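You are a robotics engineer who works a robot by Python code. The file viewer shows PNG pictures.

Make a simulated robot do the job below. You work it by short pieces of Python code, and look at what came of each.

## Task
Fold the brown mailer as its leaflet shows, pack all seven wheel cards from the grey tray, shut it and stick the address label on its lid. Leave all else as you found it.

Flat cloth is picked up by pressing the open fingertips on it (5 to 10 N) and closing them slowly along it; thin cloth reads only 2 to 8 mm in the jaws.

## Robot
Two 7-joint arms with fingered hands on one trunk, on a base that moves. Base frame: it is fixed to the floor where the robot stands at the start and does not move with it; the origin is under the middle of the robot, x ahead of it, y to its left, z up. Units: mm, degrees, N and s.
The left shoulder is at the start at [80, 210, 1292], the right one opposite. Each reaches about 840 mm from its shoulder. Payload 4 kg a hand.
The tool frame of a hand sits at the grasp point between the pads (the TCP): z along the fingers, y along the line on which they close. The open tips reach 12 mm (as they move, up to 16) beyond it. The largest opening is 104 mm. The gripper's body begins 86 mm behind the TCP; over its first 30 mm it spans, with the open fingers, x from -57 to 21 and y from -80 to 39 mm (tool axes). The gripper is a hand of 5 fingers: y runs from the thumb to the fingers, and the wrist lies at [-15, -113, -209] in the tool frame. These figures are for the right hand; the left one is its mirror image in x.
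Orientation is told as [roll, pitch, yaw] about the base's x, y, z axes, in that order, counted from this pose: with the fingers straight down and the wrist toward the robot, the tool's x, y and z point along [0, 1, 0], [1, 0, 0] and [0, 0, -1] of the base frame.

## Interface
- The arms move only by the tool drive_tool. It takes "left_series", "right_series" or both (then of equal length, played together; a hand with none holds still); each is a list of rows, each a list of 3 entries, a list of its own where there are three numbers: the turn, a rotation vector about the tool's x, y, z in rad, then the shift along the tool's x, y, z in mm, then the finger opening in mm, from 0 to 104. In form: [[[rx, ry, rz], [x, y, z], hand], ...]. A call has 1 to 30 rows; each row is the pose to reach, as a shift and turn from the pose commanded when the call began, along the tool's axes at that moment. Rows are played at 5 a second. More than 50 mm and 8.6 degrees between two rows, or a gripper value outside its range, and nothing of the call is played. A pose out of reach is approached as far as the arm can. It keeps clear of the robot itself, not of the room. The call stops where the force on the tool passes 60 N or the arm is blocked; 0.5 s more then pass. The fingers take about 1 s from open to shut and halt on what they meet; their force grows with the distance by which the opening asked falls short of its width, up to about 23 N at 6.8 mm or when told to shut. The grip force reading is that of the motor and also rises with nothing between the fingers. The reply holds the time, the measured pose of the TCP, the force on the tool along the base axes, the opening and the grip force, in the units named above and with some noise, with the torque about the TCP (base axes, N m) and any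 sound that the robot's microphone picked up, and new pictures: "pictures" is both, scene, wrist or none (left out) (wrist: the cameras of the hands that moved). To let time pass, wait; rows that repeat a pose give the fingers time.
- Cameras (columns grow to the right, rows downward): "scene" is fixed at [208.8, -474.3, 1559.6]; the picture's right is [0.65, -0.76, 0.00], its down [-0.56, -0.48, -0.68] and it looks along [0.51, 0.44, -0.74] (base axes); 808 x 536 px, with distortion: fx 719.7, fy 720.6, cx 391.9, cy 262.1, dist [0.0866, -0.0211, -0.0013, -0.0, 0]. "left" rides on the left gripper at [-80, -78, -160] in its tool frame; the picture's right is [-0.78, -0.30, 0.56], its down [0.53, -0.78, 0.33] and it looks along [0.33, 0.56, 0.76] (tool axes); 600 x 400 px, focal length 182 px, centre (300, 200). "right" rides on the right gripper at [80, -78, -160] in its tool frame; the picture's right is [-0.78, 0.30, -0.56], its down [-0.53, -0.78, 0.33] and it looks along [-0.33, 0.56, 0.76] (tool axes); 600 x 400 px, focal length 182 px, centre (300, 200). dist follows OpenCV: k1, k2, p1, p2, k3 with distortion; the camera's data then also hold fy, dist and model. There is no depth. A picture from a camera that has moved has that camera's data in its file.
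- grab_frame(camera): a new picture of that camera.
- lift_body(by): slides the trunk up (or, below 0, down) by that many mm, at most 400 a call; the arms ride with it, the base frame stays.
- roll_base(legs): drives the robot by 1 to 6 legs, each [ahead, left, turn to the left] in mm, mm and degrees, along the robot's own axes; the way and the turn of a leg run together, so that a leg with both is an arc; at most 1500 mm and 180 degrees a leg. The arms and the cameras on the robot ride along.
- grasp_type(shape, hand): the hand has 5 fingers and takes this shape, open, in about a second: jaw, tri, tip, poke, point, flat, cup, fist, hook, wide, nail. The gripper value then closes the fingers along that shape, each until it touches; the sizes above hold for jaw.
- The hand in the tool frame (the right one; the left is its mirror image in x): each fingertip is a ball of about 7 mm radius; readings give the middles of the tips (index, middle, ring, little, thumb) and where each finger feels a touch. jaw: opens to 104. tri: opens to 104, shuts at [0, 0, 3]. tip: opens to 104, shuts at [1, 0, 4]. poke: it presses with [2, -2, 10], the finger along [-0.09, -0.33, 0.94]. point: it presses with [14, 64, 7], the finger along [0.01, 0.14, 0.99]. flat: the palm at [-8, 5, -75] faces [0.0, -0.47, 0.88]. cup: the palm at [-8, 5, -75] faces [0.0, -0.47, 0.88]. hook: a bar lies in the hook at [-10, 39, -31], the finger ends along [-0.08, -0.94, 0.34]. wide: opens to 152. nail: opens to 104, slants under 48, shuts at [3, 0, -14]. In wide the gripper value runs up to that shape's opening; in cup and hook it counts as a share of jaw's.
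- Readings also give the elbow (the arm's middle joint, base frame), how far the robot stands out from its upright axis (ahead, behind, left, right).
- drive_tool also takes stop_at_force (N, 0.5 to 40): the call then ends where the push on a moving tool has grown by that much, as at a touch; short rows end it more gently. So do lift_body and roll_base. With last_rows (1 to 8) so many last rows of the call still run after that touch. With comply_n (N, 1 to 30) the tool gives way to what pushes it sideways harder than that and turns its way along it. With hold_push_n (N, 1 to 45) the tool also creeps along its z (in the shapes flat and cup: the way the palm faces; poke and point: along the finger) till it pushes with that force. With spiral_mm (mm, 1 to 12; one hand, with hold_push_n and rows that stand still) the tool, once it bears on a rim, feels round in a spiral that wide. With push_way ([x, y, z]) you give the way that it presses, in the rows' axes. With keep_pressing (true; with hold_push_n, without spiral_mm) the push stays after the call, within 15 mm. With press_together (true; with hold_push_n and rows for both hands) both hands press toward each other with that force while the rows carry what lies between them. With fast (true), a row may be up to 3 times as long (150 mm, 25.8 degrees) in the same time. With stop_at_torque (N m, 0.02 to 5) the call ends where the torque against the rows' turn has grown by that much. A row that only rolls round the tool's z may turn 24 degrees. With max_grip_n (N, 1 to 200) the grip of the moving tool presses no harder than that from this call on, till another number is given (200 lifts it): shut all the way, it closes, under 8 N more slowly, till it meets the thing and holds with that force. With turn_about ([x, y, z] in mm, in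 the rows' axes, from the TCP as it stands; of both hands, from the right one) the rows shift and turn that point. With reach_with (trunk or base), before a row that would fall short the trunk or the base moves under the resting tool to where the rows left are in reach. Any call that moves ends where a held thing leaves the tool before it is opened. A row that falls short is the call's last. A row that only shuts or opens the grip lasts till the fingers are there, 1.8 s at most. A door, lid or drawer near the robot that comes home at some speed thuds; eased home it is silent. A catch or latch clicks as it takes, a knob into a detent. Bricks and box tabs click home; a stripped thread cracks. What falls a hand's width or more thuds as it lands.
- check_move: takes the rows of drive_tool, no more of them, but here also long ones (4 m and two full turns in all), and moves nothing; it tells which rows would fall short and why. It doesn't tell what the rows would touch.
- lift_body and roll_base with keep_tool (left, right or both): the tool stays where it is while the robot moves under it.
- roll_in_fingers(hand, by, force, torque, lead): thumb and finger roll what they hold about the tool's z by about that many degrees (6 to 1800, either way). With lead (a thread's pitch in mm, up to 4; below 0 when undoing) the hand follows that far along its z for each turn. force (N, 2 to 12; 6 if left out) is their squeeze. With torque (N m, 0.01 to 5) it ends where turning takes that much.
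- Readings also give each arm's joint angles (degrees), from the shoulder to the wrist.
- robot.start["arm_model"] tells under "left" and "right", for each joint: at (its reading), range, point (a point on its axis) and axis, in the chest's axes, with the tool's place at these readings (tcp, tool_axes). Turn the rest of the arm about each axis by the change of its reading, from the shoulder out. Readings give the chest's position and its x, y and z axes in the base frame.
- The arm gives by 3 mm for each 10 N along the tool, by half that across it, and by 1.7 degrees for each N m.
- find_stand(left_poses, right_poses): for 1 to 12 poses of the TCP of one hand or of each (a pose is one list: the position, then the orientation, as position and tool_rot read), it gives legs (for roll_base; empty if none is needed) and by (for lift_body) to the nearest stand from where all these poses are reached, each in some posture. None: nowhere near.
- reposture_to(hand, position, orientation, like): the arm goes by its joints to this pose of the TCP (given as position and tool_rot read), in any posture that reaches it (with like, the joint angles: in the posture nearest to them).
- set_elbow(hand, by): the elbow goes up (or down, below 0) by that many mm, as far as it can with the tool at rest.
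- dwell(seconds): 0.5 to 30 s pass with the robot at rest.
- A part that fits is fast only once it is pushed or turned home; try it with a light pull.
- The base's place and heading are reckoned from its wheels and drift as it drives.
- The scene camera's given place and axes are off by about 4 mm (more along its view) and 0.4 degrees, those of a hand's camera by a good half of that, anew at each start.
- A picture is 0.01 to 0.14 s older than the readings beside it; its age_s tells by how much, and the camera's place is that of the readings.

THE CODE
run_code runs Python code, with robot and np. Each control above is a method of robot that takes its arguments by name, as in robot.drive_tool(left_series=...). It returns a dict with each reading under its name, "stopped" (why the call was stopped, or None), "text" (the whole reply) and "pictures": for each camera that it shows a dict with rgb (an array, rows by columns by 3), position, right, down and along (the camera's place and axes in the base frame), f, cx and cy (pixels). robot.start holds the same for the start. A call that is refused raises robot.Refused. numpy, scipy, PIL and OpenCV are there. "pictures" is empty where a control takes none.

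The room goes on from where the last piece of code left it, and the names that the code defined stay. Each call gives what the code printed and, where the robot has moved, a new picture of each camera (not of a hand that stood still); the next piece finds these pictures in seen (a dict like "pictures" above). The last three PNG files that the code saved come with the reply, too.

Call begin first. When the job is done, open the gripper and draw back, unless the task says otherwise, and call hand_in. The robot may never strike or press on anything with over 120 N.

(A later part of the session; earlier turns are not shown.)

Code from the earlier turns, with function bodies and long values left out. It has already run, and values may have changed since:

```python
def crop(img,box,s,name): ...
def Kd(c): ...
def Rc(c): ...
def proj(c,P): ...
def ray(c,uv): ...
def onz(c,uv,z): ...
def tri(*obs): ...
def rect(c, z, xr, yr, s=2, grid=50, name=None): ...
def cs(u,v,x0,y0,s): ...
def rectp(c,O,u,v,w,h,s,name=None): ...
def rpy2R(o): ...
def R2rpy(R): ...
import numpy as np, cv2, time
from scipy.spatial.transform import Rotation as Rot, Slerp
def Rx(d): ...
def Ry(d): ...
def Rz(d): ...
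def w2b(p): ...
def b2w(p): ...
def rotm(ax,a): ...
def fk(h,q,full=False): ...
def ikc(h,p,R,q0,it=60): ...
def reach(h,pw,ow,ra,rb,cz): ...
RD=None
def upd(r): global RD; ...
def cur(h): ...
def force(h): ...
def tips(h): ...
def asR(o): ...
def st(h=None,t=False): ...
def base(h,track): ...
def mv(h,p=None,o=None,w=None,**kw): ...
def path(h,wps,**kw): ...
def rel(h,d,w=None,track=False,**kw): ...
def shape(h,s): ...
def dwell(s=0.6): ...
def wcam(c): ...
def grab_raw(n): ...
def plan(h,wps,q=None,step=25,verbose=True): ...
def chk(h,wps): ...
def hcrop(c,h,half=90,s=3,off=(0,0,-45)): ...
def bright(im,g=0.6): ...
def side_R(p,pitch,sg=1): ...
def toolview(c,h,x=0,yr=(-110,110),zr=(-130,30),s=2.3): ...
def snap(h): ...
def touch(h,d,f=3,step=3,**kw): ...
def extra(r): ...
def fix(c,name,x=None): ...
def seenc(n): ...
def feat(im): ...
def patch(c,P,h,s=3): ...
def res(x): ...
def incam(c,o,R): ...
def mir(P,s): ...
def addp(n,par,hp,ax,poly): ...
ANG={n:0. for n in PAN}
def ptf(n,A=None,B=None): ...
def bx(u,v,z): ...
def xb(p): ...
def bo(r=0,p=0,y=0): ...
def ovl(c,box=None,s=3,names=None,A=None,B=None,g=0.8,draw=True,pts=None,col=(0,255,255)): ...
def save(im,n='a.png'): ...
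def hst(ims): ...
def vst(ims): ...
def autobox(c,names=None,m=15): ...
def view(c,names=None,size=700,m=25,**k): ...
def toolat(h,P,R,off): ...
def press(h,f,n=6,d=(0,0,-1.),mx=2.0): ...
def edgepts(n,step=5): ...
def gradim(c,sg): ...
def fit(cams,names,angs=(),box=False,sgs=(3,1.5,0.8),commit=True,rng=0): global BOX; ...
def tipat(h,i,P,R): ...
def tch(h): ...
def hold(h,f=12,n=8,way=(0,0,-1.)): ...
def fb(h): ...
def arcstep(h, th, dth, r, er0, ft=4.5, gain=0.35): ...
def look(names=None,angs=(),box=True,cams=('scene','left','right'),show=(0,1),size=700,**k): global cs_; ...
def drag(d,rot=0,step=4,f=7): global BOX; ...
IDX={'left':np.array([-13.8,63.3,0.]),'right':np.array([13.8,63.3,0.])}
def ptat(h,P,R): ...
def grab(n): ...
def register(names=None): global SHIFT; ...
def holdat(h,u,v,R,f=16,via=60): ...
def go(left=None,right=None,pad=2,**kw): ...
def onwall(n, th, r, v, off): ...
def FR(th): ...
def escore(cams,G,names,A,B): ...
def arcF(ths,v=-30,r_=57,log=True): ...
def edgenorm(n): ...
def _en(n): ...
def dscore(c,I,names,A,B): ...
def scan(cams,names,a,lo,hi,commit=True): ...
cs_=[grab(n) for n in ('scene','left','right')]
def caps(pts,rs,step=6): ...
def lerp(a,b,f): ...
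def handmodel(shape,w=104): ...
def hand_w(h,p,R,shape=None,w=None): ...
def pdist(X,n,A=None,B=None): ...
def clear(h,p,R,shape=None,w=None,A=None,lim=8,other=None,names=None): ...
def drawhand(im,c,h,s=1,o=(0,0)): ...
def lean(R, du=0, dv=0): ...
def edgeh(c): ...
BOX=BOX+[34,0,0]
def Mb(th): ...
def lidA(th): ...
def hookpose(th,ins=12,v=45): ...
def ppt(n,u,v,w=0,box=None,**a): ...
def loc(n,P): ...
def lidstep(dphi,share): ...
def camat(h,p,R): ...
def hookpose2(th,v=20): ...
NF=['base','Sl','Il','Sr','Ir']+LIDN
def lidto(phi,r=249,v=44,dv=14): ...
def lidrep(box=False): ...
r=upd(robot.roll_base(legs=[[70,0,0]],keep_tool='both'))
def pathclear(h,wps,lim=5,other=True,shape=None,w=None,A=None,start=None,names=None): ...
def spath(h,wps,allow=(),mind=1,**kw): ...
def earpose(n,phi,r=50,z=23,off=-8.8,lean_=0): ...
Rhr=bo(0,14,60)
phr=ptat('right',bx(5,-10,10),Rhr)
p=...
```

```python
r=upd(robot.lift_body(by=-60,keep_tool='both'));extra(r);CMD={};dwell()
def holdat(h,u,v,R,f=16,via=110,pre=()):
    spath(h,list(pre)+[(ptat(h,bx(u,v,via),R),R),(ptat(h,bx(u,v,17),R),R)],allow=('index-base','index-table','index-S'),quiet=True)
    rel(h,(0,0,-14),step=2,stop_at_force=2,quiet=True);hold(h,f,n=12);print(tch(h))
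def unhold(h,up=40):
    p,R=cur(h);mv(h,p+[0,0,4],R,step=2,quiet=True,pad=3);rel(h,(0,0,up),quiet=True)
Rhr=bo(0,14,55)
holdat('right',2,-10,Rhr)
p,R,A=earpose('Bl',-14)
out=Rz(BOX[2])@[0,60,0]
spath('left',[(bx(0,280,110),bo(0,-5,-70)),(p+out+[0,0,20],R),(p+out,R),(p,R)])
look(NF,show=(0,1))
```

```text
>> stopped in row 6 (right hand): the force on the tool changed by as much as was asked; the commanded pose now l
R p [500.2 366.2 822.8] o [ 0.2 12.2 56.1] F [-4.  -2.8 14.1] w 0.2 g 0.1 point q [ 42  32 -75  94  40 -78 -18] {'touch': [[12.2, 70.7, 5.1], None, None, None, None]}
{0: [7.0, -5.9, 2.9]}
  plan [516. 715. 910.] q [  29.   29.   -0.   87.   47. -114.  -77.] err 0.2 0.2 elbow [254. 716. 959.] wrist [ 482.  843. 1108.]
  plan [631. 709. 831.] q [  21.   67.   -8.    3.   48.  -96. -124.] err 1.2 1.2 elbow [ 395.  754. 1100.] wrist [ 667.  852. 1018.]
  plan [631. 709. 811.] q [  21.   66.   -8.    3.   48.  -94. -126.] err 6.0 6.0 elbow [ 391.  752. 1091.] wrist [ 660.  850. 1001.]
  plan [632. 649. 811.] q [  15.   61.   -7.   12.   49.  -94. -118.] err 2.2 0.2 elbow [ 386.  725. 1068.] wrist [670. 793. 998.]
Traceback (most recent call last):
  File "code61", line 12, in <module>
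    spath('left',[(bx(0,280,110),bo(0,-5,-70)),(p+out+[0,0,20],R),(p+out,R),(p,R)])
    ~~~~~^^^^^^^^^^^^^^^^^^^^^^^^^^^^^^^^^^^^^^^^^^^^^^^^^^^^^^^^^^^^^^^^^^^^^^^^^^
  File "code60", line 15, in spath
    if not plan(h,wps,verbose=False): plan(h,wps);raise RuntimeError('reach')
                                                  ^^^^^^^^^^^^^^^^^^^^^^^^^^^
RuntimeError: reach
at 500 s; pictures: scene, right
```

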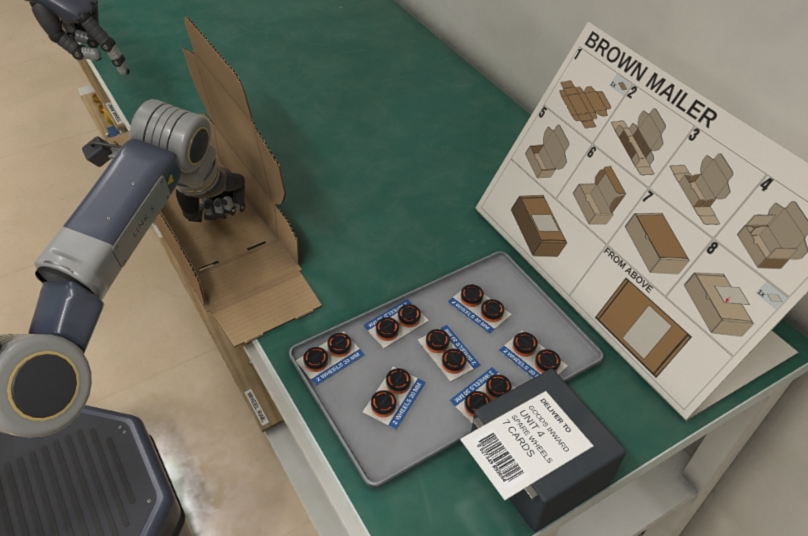

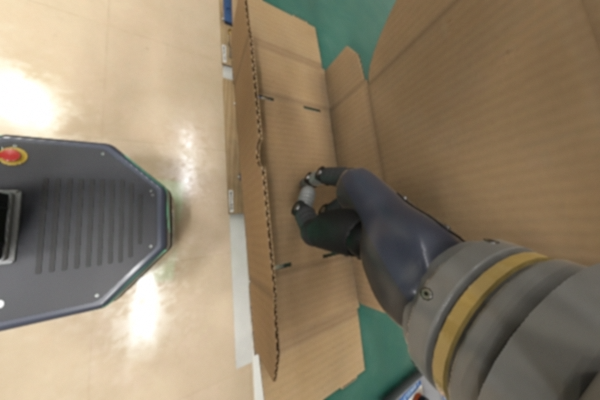

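```python
def earpose(n,phi,r=50,z=23,off=-8.8,lean_=0):
    h='left' if n[1]=='l' else 'right';s=1 if h=='left' else -1;sg=-1 if n[0]=='F' else 1
    A={n:phi,n[0]:ANG[n[0]]+lean_}
    if n[0]=='F': R=bo(0,0,-s*np.interp(phi,[0,90,125],[30,72,85]))
    else: R=bo(0,np.interp(phi,[0,60,125],[-10,-8,0]),-s*np.interp(phi,[0,40,90,125],[82,82,62,48]))
    P=ppt(n,sg*(69.5+z-1.7),s*(106+r),off,**A)
    return ptat(h,P,R),R,A
for phi in (0,20,40,60,90,125):
    p,R,A=earpose('Bl',phi);print(phi,clear('left',p,R,A=A,lim=9,other=True))
p,R,A=earpose('Bl',-12)
out=Rz(BOX[2])@[0,40,0]
spath('left',[(bx(-10,270,90),bo(0,-5,-60)),(p+out+[0,0,20],R),(p+out,R),(p,R)])
look(NF,show=(0,1))
```

```text
0 {'index-Bl': -2}
20 {'index-Bl': 0}
40 {'index-Bl': 0}
60 {'index-Bl': 0}
90 {'index-Bl': 0}
125 {'index-Bl': 0}
L p [612.1 654.  812.3] o [  0.1 -10.3 -81.1] F [ 0.3 -0.4  0.4] w 0.0 g 0.1 point q [  12   41   12   47   38  -97 -101] {}
fit {} BOX [521.3 436.    1. ] score 0.5
at 504 s; pictures: scene, right, left, a.png
```

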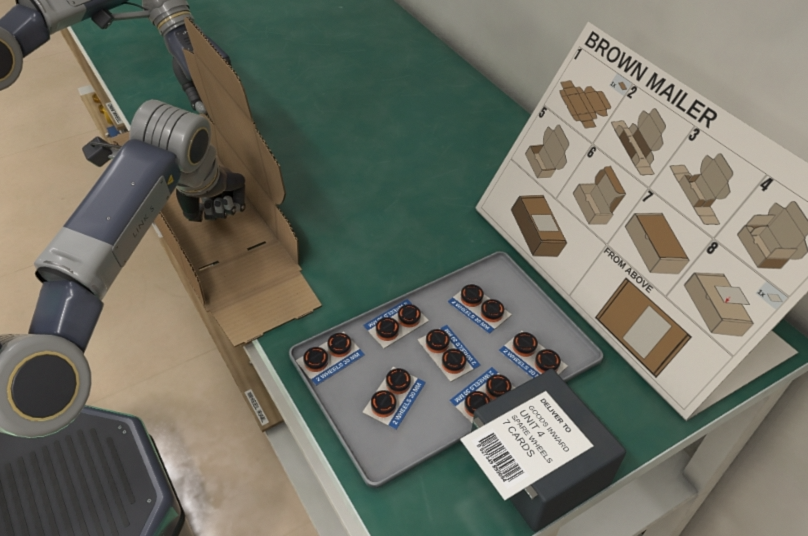

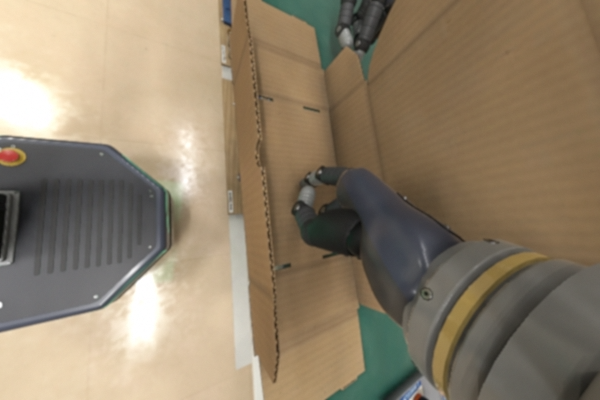

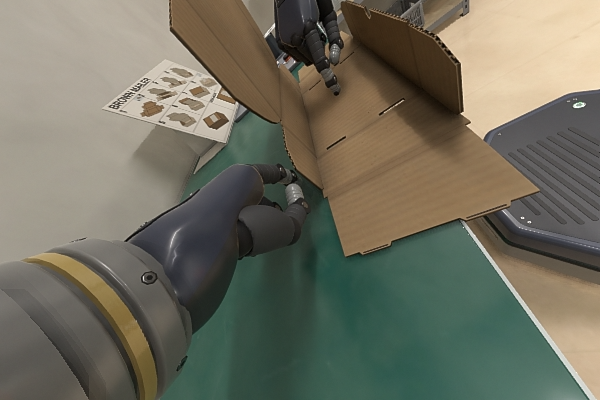

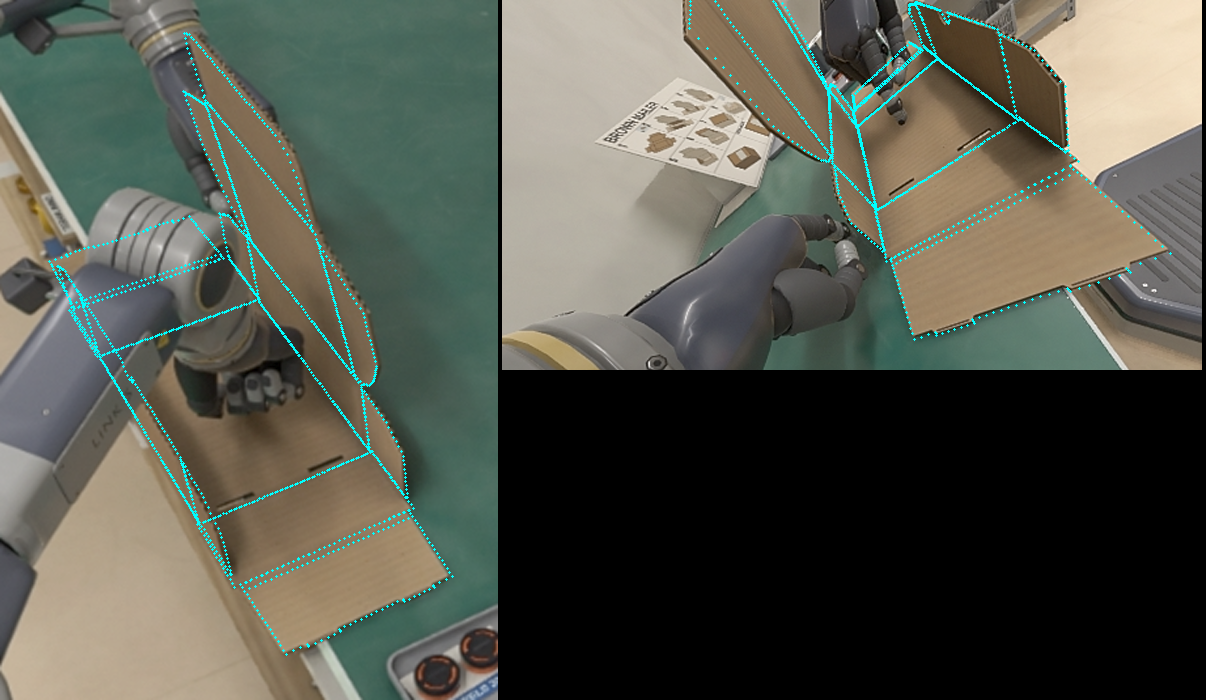

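```python
def eararc(n,phis,log=True,**k):
    h='left' if n[1]=='l' else 'right'
    for phi in phis:
        p,R,A=earpose(n,phi,**k)
        r=mv(h,p,R,step=4,ang=4,track=True,pad=2,quiet=True)
        F=fb(h)
        if log: print(phi,'F',F,tch(h))
        if np.linalg.norm(F)>9 or r['stopped']: print('high force');return False
    return True
eararc('Bl',[0,10,20,30,45,60,75,90])
ANG['Bl']=88
look(['Bl','Br','lid','T','Dl','Dr'],angs=['B','lid','Bl'],box=False,show=(1,2),size=780)
```

```text
0 F [ 0.2 -0.8  0. ] {}
10 F [-0.7  0.4  0.3] {0: [63.2, 168.2, 53.6]}
20 F [ 1.6  0.6 -0.7] {0: [53.9, 158.2, 40.9]}
30 F [ 1.3 -0.2  0.6] {0: [48.3, 152.4, 25.5]}
45 F [ 1.8  0.7 -0.6] {0: [37.4, 141.2, 20.3]}
60 F [ 0.6  1.6 -0.1] {0: [28.2, 131.0, 19.5]}
75 F [1.1 1.  0.3] {0: [22.5, 120.5, 23.7]}
90 F [-0.6  1.  -0.2] {0: [18.4, 105.3, 28.7]}
fit {'B': 88.1, 'lid': 4.5, 'Bl': 91.1} BOX [521.3 436.    1. ] score 0.43
at 516 s; pictures: scene, right, left, a.png
```

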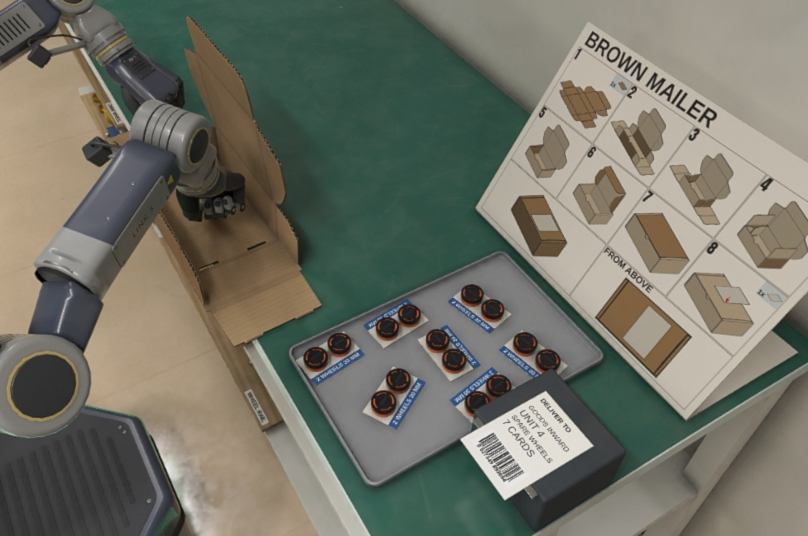

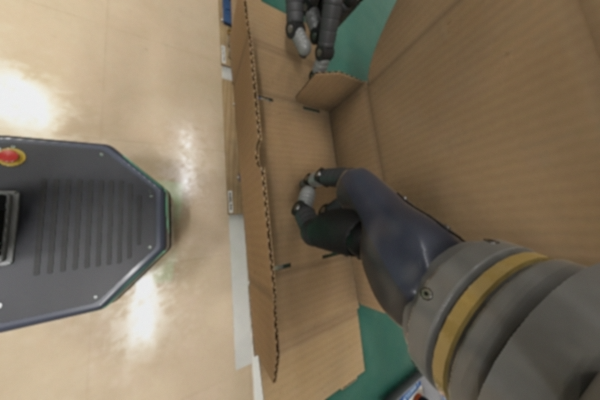

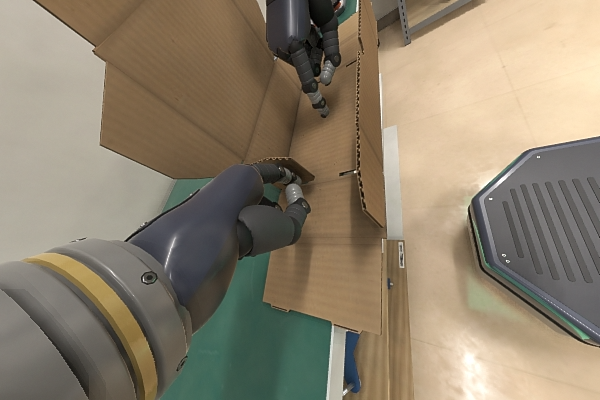

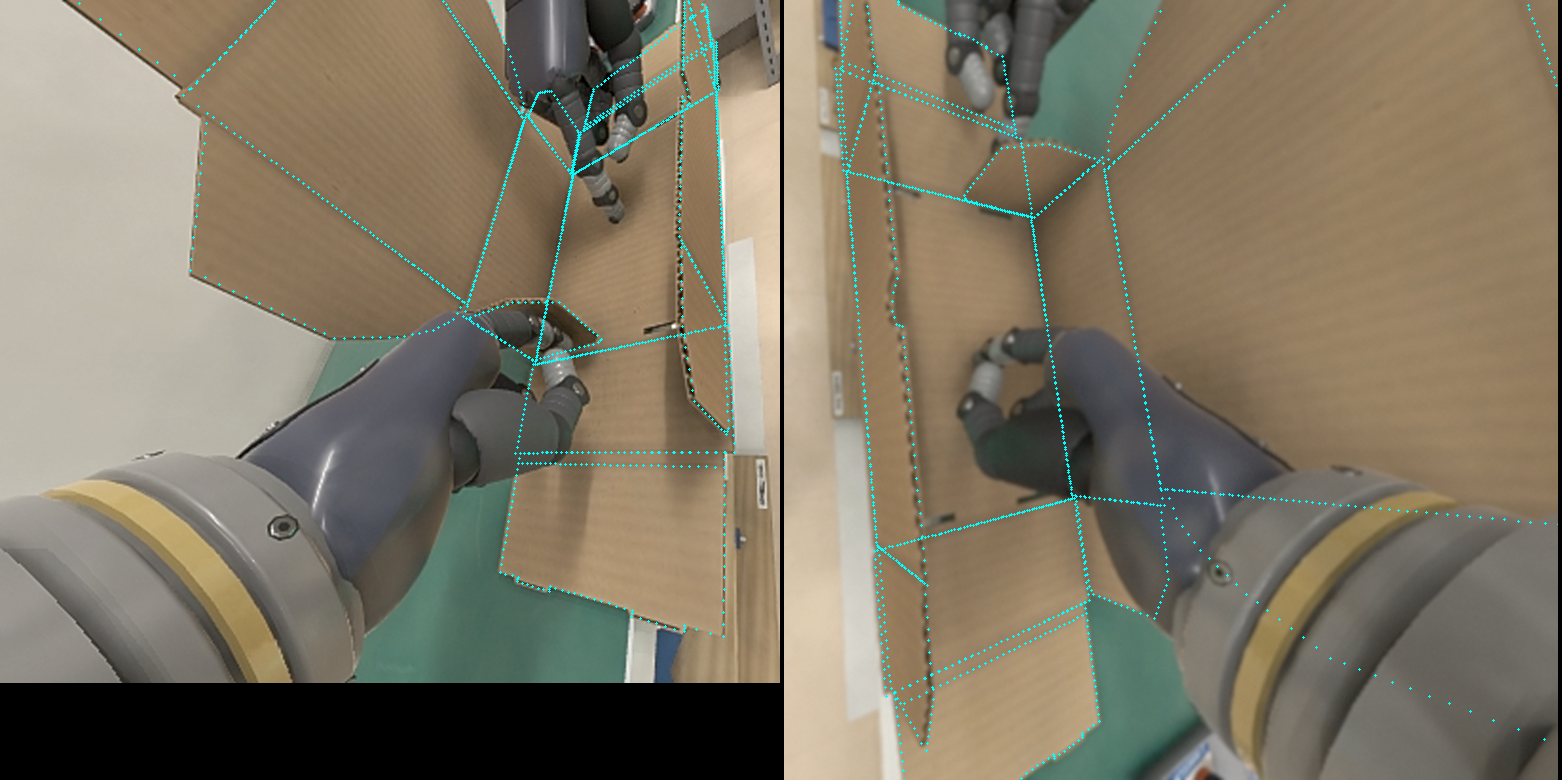

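```python
def earlook(n,guess,rng=10,show=True):
    ANG[n]=guess
    look([n],angs=[n],box=False,cams=('left','right'),sgs=(2,1),rng=rng,show=None)
    if show: save(hst([view(c,[n],size=600,m=45) for c in cs_]))
eararc('Bl',[100,110,120])
earlook('Bl',120,show=False)
eararc('Bl',[105,90,75,62],log=False)
earlook('Bl',88)
```

```text
100 F [-1.   0.6  1.1] {0: [19.3, 97.9, 20.3]}
110 F [ 0.8  0.2 -0.4] {0: [19.6, 88.9, 27.9]}
120 F [-0.2  1.   0.5] {0: [25.9, 80.8, 24.7]}
fit {'Bl': 120.6} BOX [521.3 436.    1. ] score 0.61
fit {'Bl': 80.0} BOX [521.3 436.    1. ] score 0.5
at 526 s; pictures: scene, right, left, a.png
```

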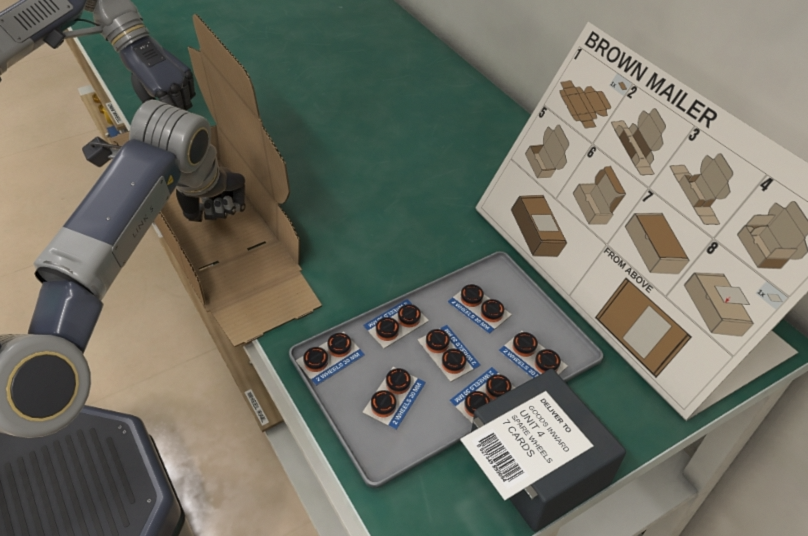

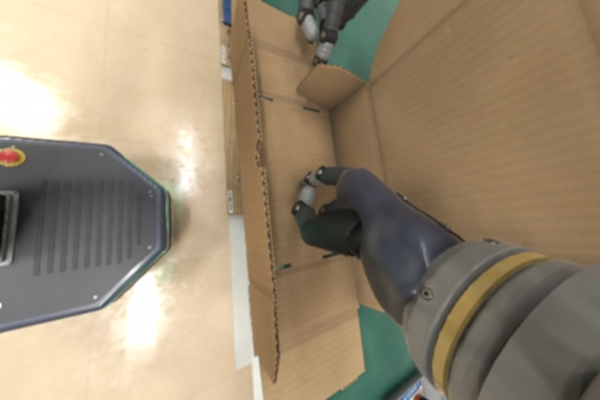

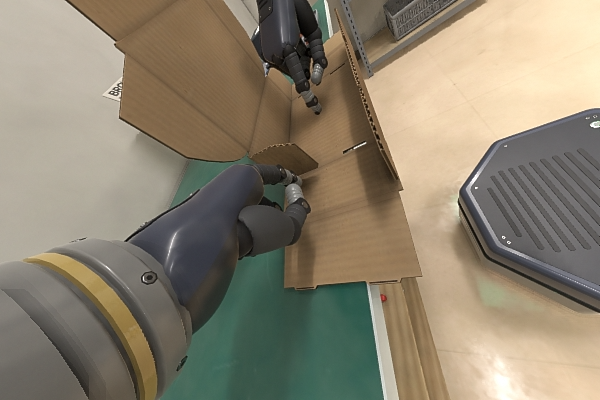

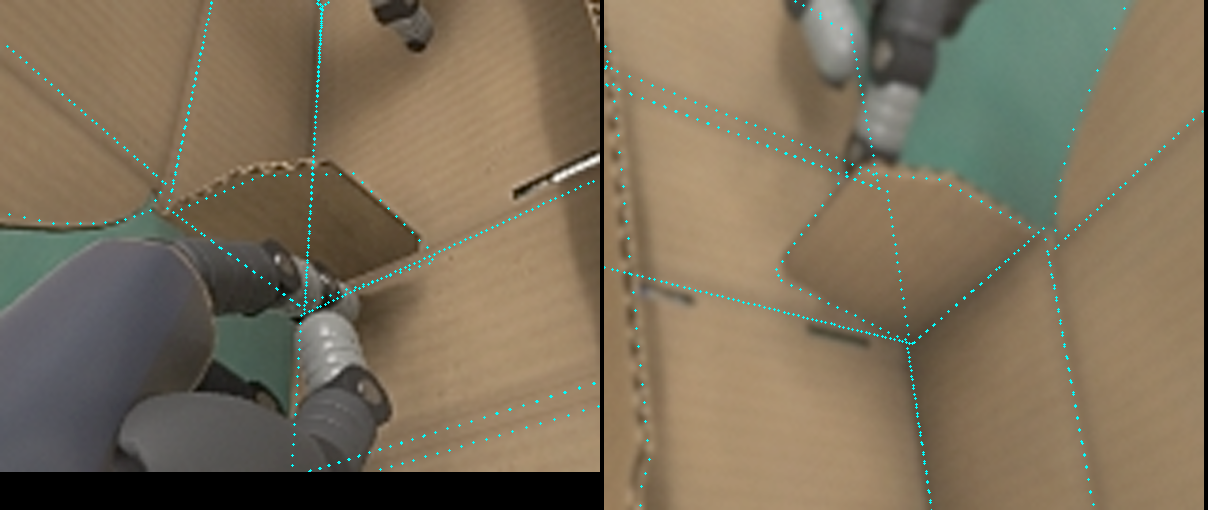

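```python
ANG.update(B=85,Bl=85,lid=5)
look(['Bl','Br','lid','T','Dl','Dr'],angs=['B','lid','Bl','Br','T'],box=False,sgs=(2,1,.8),show=None)
for c in cs_[1:]: fit([c],['Bl'],angs=['Bl'],sgs=(1.5,.8),commit=False)
save(hst([view(cs_[0],['Br','lid','T','Dl','Dr'],size=600)]+[view(c,['Bl'],size=520,m=45) for c in cs_[1:]]))
```

```text
fit {'B': 85.3, 'lid': 5.0, 'Bl': 82.0, 'Br': 0.9, 'T': 2.7} BOX [521.3 436.    1. ] score 0.47
fit {'Bl': 83.4} BOX [521.3 436.    1. ] score 0.74
fit {'Bl': 78.0} BOX [521.3 436.    1. ] score 0.52
at 526 s; pictures: a.png
```

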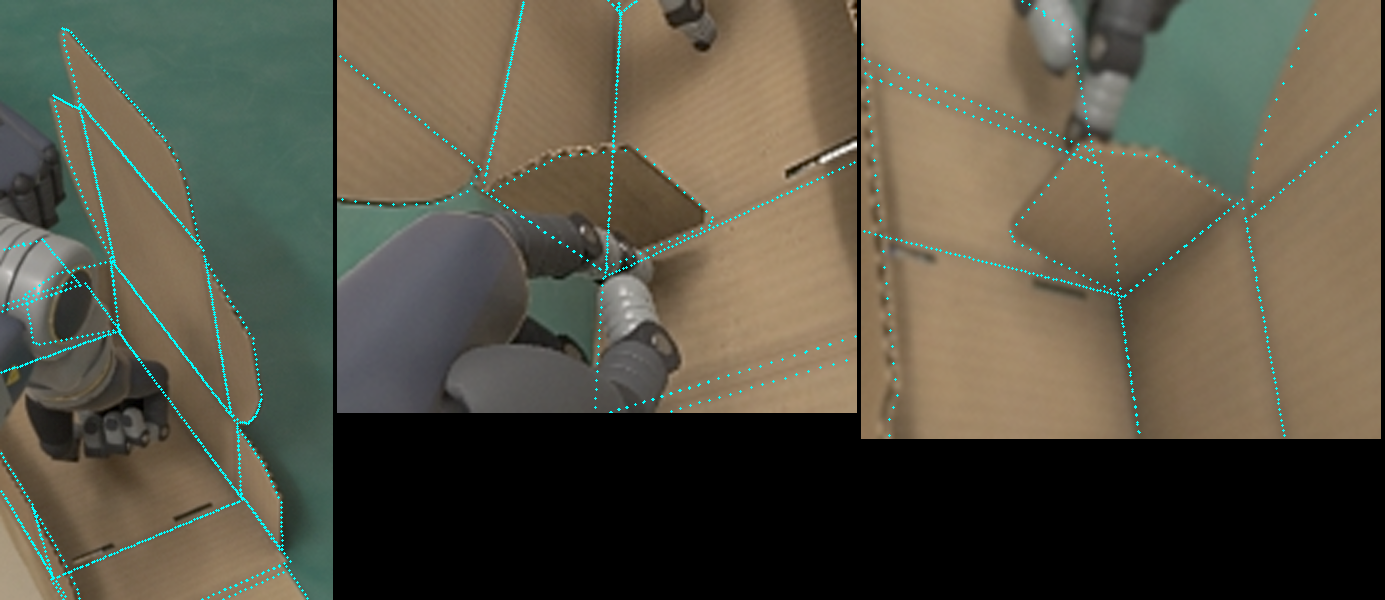

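```python
ANG['B']=87
eararc('Bl',[80,100,115,128,110,90,70],log=False)
ANG.update(B=85.3,Bl=89)
look(['Bl','Br','lid','T','Dl','Dr'],angs=['B','lid','Bl'],box=False,sgs=(2,1,.8),show=None)
for c in cs_[1:]: fit([c],['Bl'],angs=['Bl'],sgs=(1.5,.8),commit=False)
im=[view(cs_[1],['Bl'],size=500,m=45)]
p,R,A=earpose('Fl',-14)
pc,Rc_=cur('left')
spath('left',[(pc+[0,60,10],None),(ptat('left',bx(-40,225,50),bo(0,0,-50)),bo(0,0,-50)),(p+[-5,60,10],R),(p,R)])
look(['base','Sl','Il','Sr','Ir'],show=None)
eararc('Fl',[0,15,30,50,70,90,110,126])
earlook('Fl',126,show=False)
eararc('Fl',[110,90,70],log=False)
ANG['Fl']=88
look(['F','Fl','Fr'],angs=['F','Fl'],box=False,cams=('left','right'),sgs=(1.5,.8),show=None)
save(hst(im+[view(c,['Fl','Bl'],size=560,m=45) for c in cs_]))
```

```text
fit {'B': 83.0, 'lid': 5.0, 'Bl': 89.9} BOX [521.3 436.    1. ] score 0.48
fit {'Bl': 90.8} BOX [521.3 436.    1. ] score 0.78
fit {'Bl': 86.8} BOX [521.3 436.    1. ] score 0.56
L p [380.2 629.4 823.8] o [  0.   -0.1 -29.2] F [ 0.  -0.4  0.6] w 0.0 g 0.1 point q [  9 -25   5 124  28 -72 -45] {}
fit {} BOX [520.6 437.    0.9] score 0.49
0 F [-0.7  1.3  0.6] {}
15 F [-0.1  0.1 -0.6] {0: [-56.9, 155.6, 26.4]}
30 F [-1.4  0.8 -0.1] {0: [-45.5, 152.3, 25.5]}
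50 F [-0.6  1.2 -0.3] {0: [-29.7, 142.5, 27.1]}
70 F [ 0.2  0.7 -0.6] {0: [-19.4, 126.8, 23.8]}
90 F [-0.3  0.1 -0.8] {0: [-21.2, 108.4, 17.6]}
110 F [0.3 1.8 0.4] {0: [-23.1, 92.7, 25.9]}
126 F [0.3 1.1 0.4] {0: [-27.2, 78.1, 26.0]}
fit {'Fl': 132.7} BOX [520.6 437.    0.9] score 0.46
fit {'F': 91.2, 'Fl': 84.4} BOX [520.6 437.    0.9] score 0.55
at 561 s; pictures: scene, left, a.png
```

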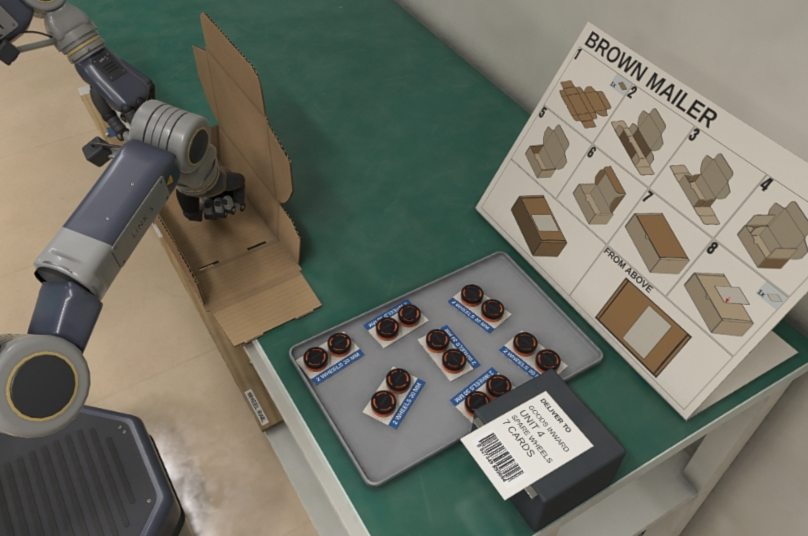

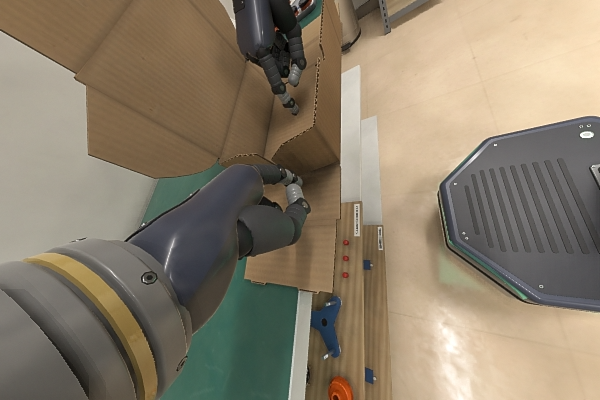

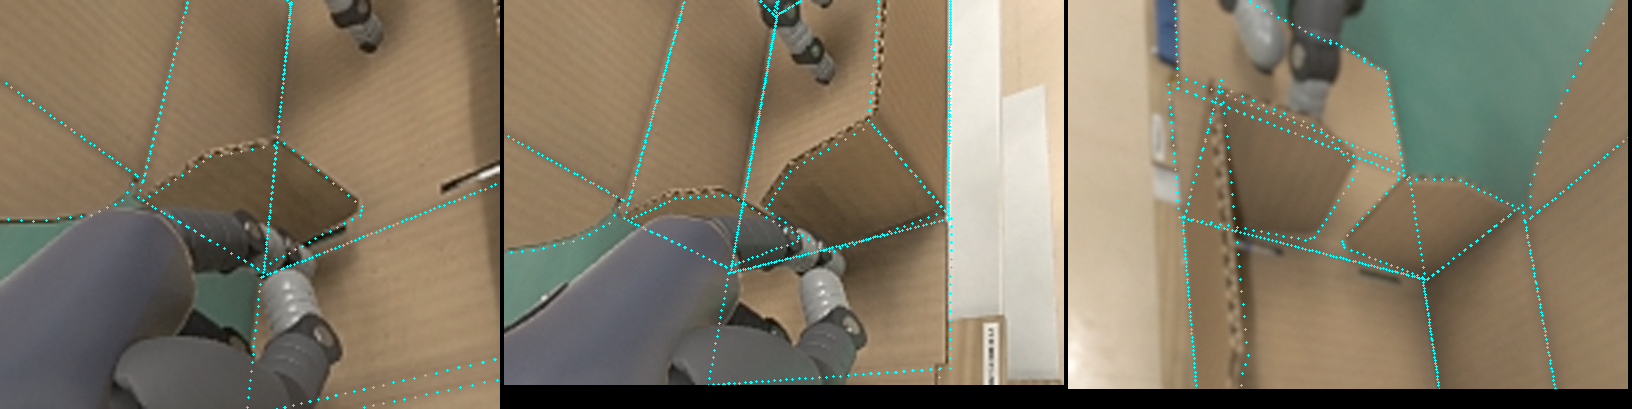

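```python
eararc('Fl',[90,110,122,130,110,90,70],log=False)
pc,Rc_=cur('left')
spath('left',[(pc+[0,50,10],None),(bx(-20,230,110),bo(0,0,-60))],quiet=True)
def wallrep(show=True):
    look(['base','Sl','Il','Sr','Ir'],sgs=(1.5,.8),show=None)
    fit(cs_,['Br','lid','T','Dl','Dr'],angs=['B','lid','T'],sgs=(2,1,.8))
    scan(cs_[1:],['F','Fr'],'F',80,96)
    fit(cs_[1:2],['Fl','Bl'],angs=['Fl','Bl'],sgs=(1.5,.8))
    if show: save(hst([view(c,['F','Fl','Bl','base'],size=760,m=30) for c in cs_[1:]]))
ANG.update(F=88,Fl=89,B=83);wallrep();dwell(10);wallrep()
```

```text
fit {} BOX [520.6 437.1   1. ] score 0.63
fit {'B': 82.5, 'lid': 5.8, 'T': 1.6} BOX [520.6 437.1   1. ] score 0.46
scan F 89.6 [(81.2, 0.034), (89.6, 0.077)]
fit {'Fl': 91.7, 'Bl': 91.4} BOX [520.6 437.1   1. ] score 0.6
fit {} BOX [521.  437.1   0.8] score 0.63
fit {'B': 82.3, 'lid': 6.3, 'T': 1.3} BOX [521.  437.1   0.8] score 0.46
scan F 81.2 [(81.2, 0.033), (89.6, 0.064)]
fit {'Fl': 87.9, 'Bl': 91.8} BOX [521.  437.1   0.8] score 0.57
at 584 s; pictures: scene, right, left, a.png
```

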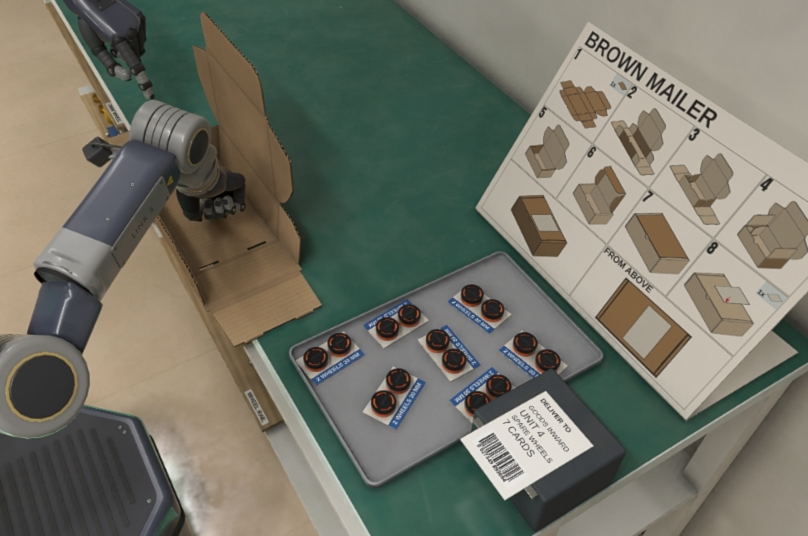

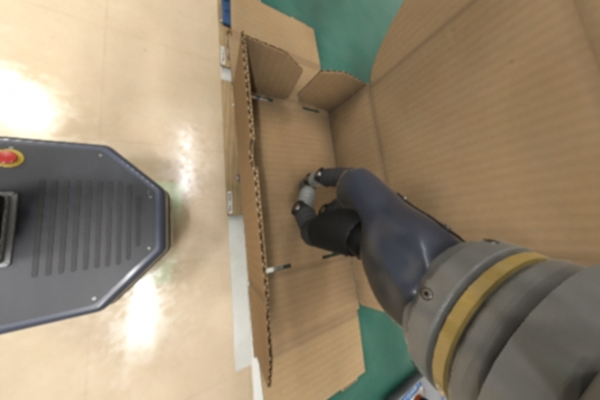

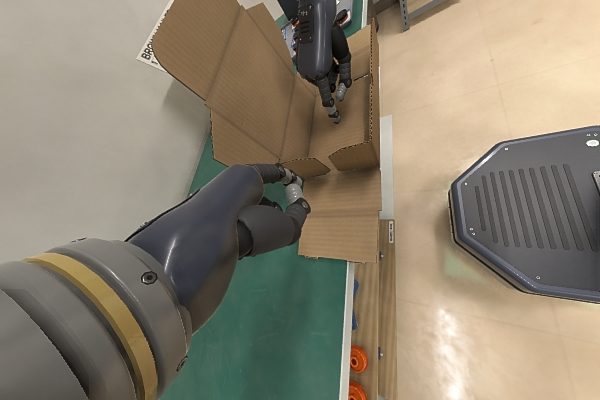

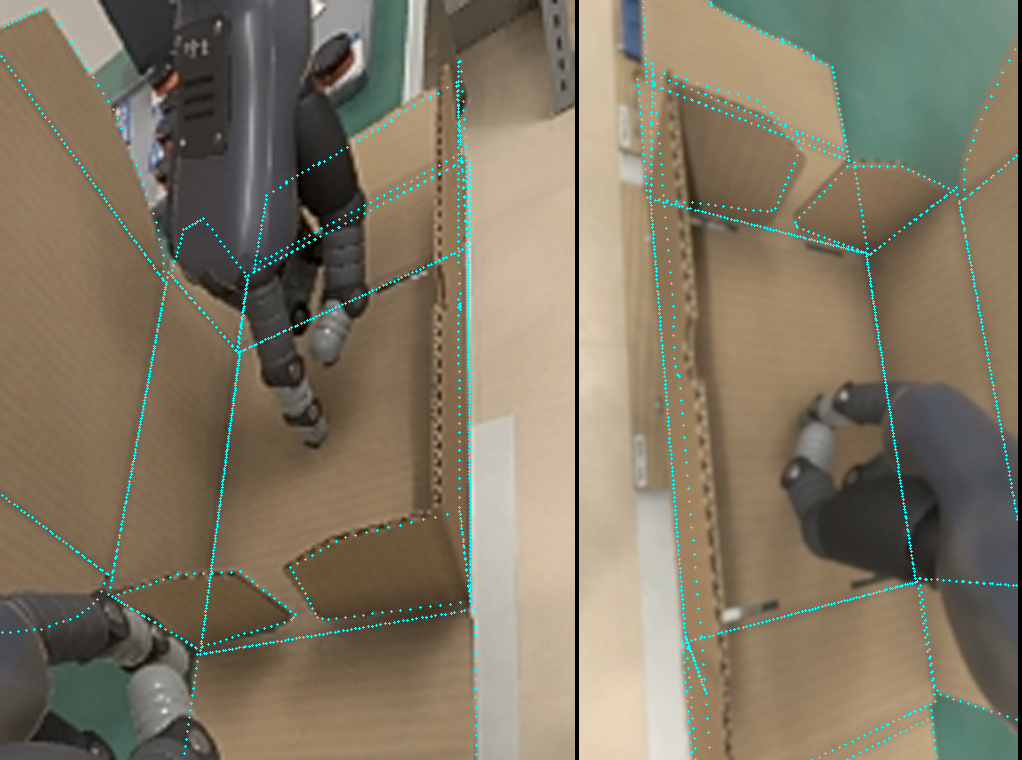

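```python
ANG.update(F=89.3,Fl=91,Bl=91)
Rq=bo(0,-30,-80)
def dpose(B,lid=None,v=138,u=215,off=-9):
    A=dict(B=B,lid=ANG['lid'] if lid is None else lid);return ptat('left',ppt('Dl',u,v,off,**A),Rq),Rq
p,R=dpose(ANG['B'],off=-22)
print(clear('left',*dpose(ANG['B']),lim=15),clear('left',*dpose(93,9),A=dict(B=93,lid=9),lim=15,other=True),clear('right',*cur('right'),A=dict(B=93,lid=9),lim=15))
spath('left',[(p+[-40,90,0],bo(0,-20,-70)),(p+[0,55,0],R),(p,R)],quiet=True)
BL=['Br','lid','T','Dl','Dr']
for B,l in ((85,7),(90,8),(94,9)):
    mv('left',*dpose(B,l),step=4,quiet=True,track=True);ANG.update(B=B-2,lid=l);look(BL,angs=['B','lid','T'],box=False,sgs=(3,1.5,.8),show=None);print(fb('left'),tch('left'),tch('right'))
mv('left',p,R,step=3,quiet=True);ANG.update(B=86,lid=6);look(BL,angs=['B','lid','T'],box=False,sgs=(3,1.5,.8),show=(0,));print(tch('left'))
```

```text
{'index-Dl': -4, 'thumb-Dl': 13} {'index-Dl': 0, 'thumb-Dl': 13} {'index-base': -2, 'index-table': 2, 'little-lid': 8, 'palm-lid': 8}
fit {'B': 85.7, 'lid': 5.3, 'T': 1.3} BOX [521.  437.1   0.8] score 0.57
[-0.2  0.3 -0.4] {} {0: [8.5, -6.2, 2.6]}
fit {'B': 90.5, 'lid': 5.3, 'T': 1.3} BOX [521.  437.1   0.8] score 0.57
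[-0.1  0.1  0. ] {} {0: [8.0, -5.4, 2.2]}
fit {'B': 93.4, 'lid': 6.5, 'T': 1.2} BOX [521.  437.1   0.8] score 0.55
[0.7 0.7 0.4] {0: [49.0, 138.9, 146.1]} {0: [8.5, -5.5, 2.2]}
fit {'B': 88.5, 'lid': 6.3, 'T': 0.6} BOX [521.  437.1   0.8] score 0.54
{}
at 595 s; pictures: scene, right, left, a.png
```

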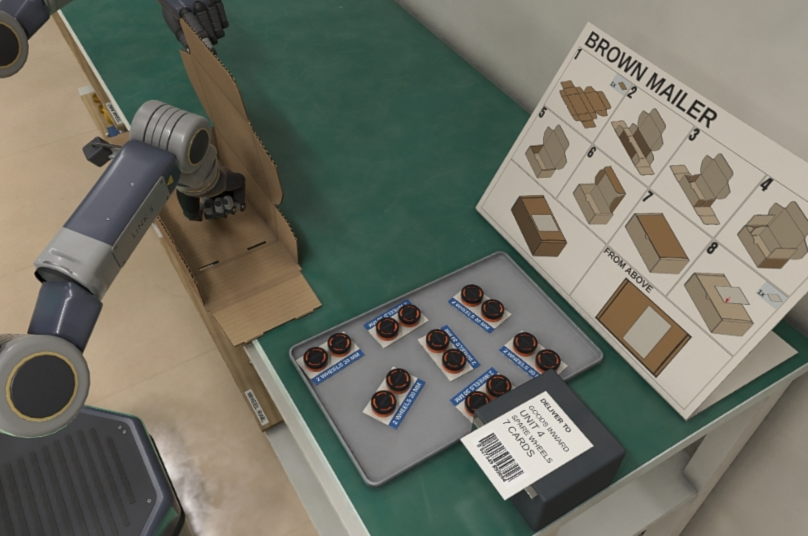

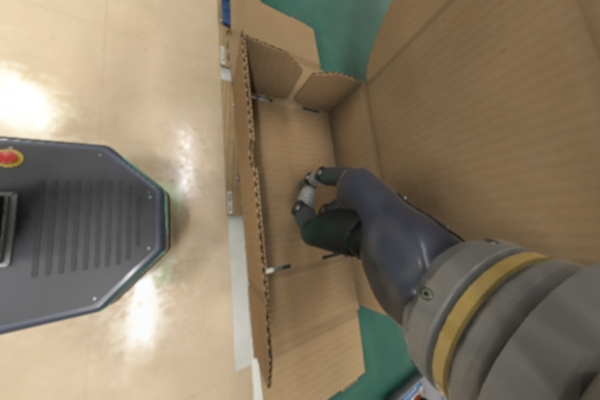

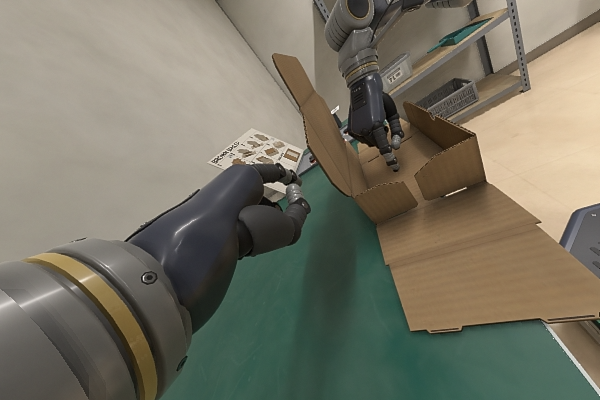

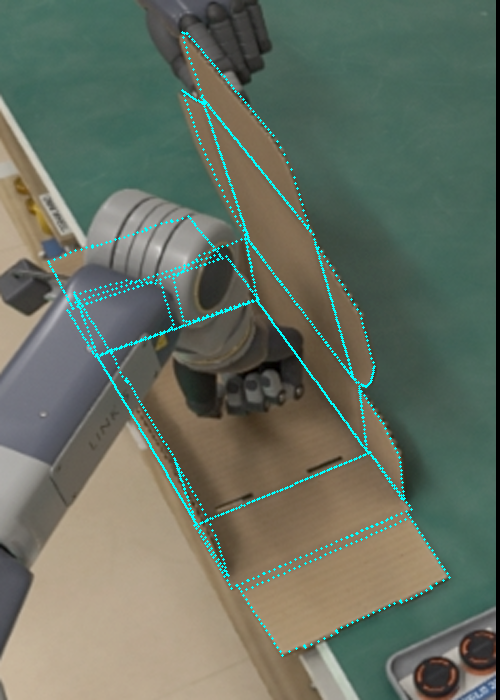

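```python
pc,Rc_=cur('left')
spath('left',[(pc+[0,70,0],None),(bx(-30,260,140),bo(0,0,-55))],quiet=True)
unhold('right',100)
spath('right',[(bx(-30,-240,130),bo(0,0,55))],quiet=True)
look(NF,show=None)
Rhl=bo(0,14,-55)
holdat('left',2,10,Rhl)
p,R,A=earpose('Br',-12)
out=Rz(BOX[2])@[0,-40,0]
spath('right',[(bx(-10,-270,90),bo(0,-5,60)),(p+out+[0,0,20],R),(p+out,R),(p,R)])
look(['base','Sl','Il','Sr','Ir'],sgs=(1.5,.8),show=None)
eararc('Br',[0,15,30,50,70,90,110,120,127],log=False);print(tch('right'))
eararc('Br',[110,90,70],log=False)
ANG.update(B=84,Br=89)
look(BL,angs=['B','lid','Br'],box=False,sgs=(2,1,.8),show=None)
for c in cs_: fit([c],['Br'],angs=['Br'],sgs=(1.5,.8),commit=False)
save(hst([view(c,['Br'],size=520,m=45) for c in cs_[1:]]))
```

```text
fit {} BOX [521.  436.7   1.1] score 0.62
  >> stopped in row 6 (left hand): the force on the tool changed by as much as was asked; the commanded pose now li
L p [496.6 504.  821.5] o [  0.3  12.1 -54.3] F [-3.3  3.8 15.3] w 0.0 g 0.2 point q [ -2  15 -16  94  18 -88 -34] {'touch': [[-12.5, 72.1, 4.5], None, None, None, None]}
{0: [6.1, 3.5, 1.9]}
R p [621.1 220.  811.4] o [ -0.2 -10.   83.1] F [ 0.4  1.4 -0.4] w 0.0 g 0.1 point q [ 38  51 -53  41  87 -82 -96] {}
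fit {} BOX [524.3 434.6   0.6] score 0.59
{0: [34.2, -79.2, 19.8]}
fit {'B': 82.2, 'lid': 6.5, 'Br': 89.7} BOX [524.3 434.6   0.6] score 0.45
fit {'Br': 90.2} BOX [524.3 434.6   0.6] score 0.59
fit {'Br': 87.0} BOX [524.3 434.6   0.6] score 0.8
fit {'Br': 91.4} BOX [524.3 434.6   0.6] score 0.72
at 634 s; pictures: scene, right, left, a.png
```

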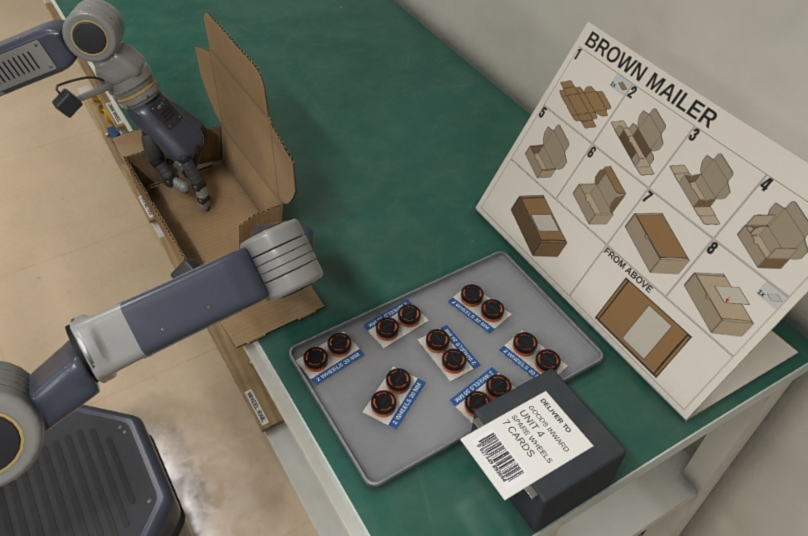

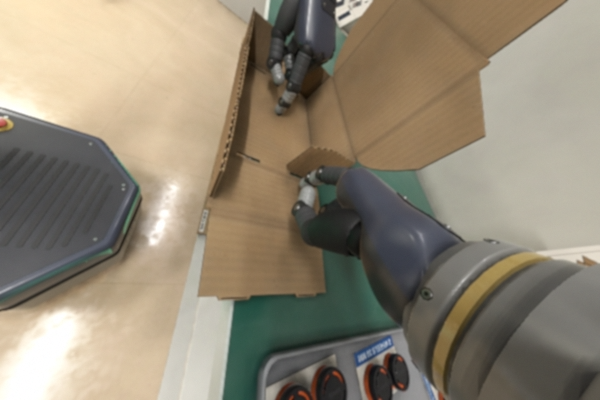

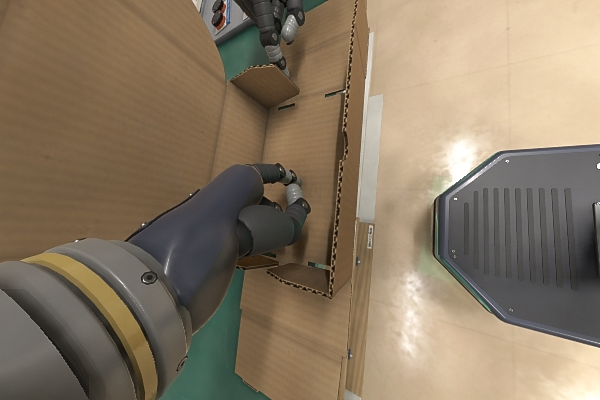

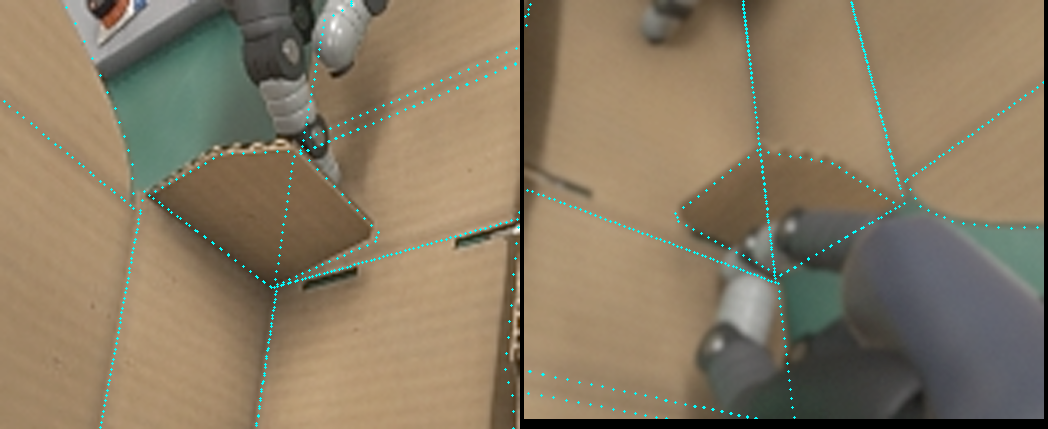

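```python
p,R,A=earpose('Fr',-14)
pc,Rc_=cur('right')
spath('right',[(pc+[0,-60,10],None),(ptat('right',bx(-40,-225,50),bo(0,0,50)),bo(0,0,50)),(p+[-5,-60,10],R),(p,R)])
eararc('Fr',[0,15,30,50,70,90,110,120,129],log=False);print(tch('right'))
eararc('Fr',[110,90,70],log=False)
ANG['Fr']=89
look(['base','Sl','Il','Sr','Ir'],sgs=(1.5,.8),show=None)
scan(cs_[1],['F'],'F',83,95)
for c in cs_[1:]: fit([c],['Fr'],angs=['Fr'],sgs=(1.5,.8),commit=False)
save(hst([view(cs_[1],['Fr','Br','Fl','Bl'],size=800,m=25),view(cs_[2],['Fr','Br'],size=600,m=45)]))
```

```text
R p [388.7 238.2 822.2] o [-0.2  0.2 30.4] F [-1.3 -1.5 -0.4] w 95.8 g 0.0 point q [ 83 -31 -38 122  17 -89 -79] {}
{0: [-29.3, -74.4, 20.6]}
fit {} BOX [524.7 435.4   0.4] score 0.58
scan F 91.0 [(91.0, 0.145)]
fit {'Fr': 87.4} BOX [524.7 435.4   0.4] score 0.6
fit {'Fr': 87.5} BOX [524.7 435.4   0.4] score 0.66
at 658 s; pictures: scene, right, left, a.png
```

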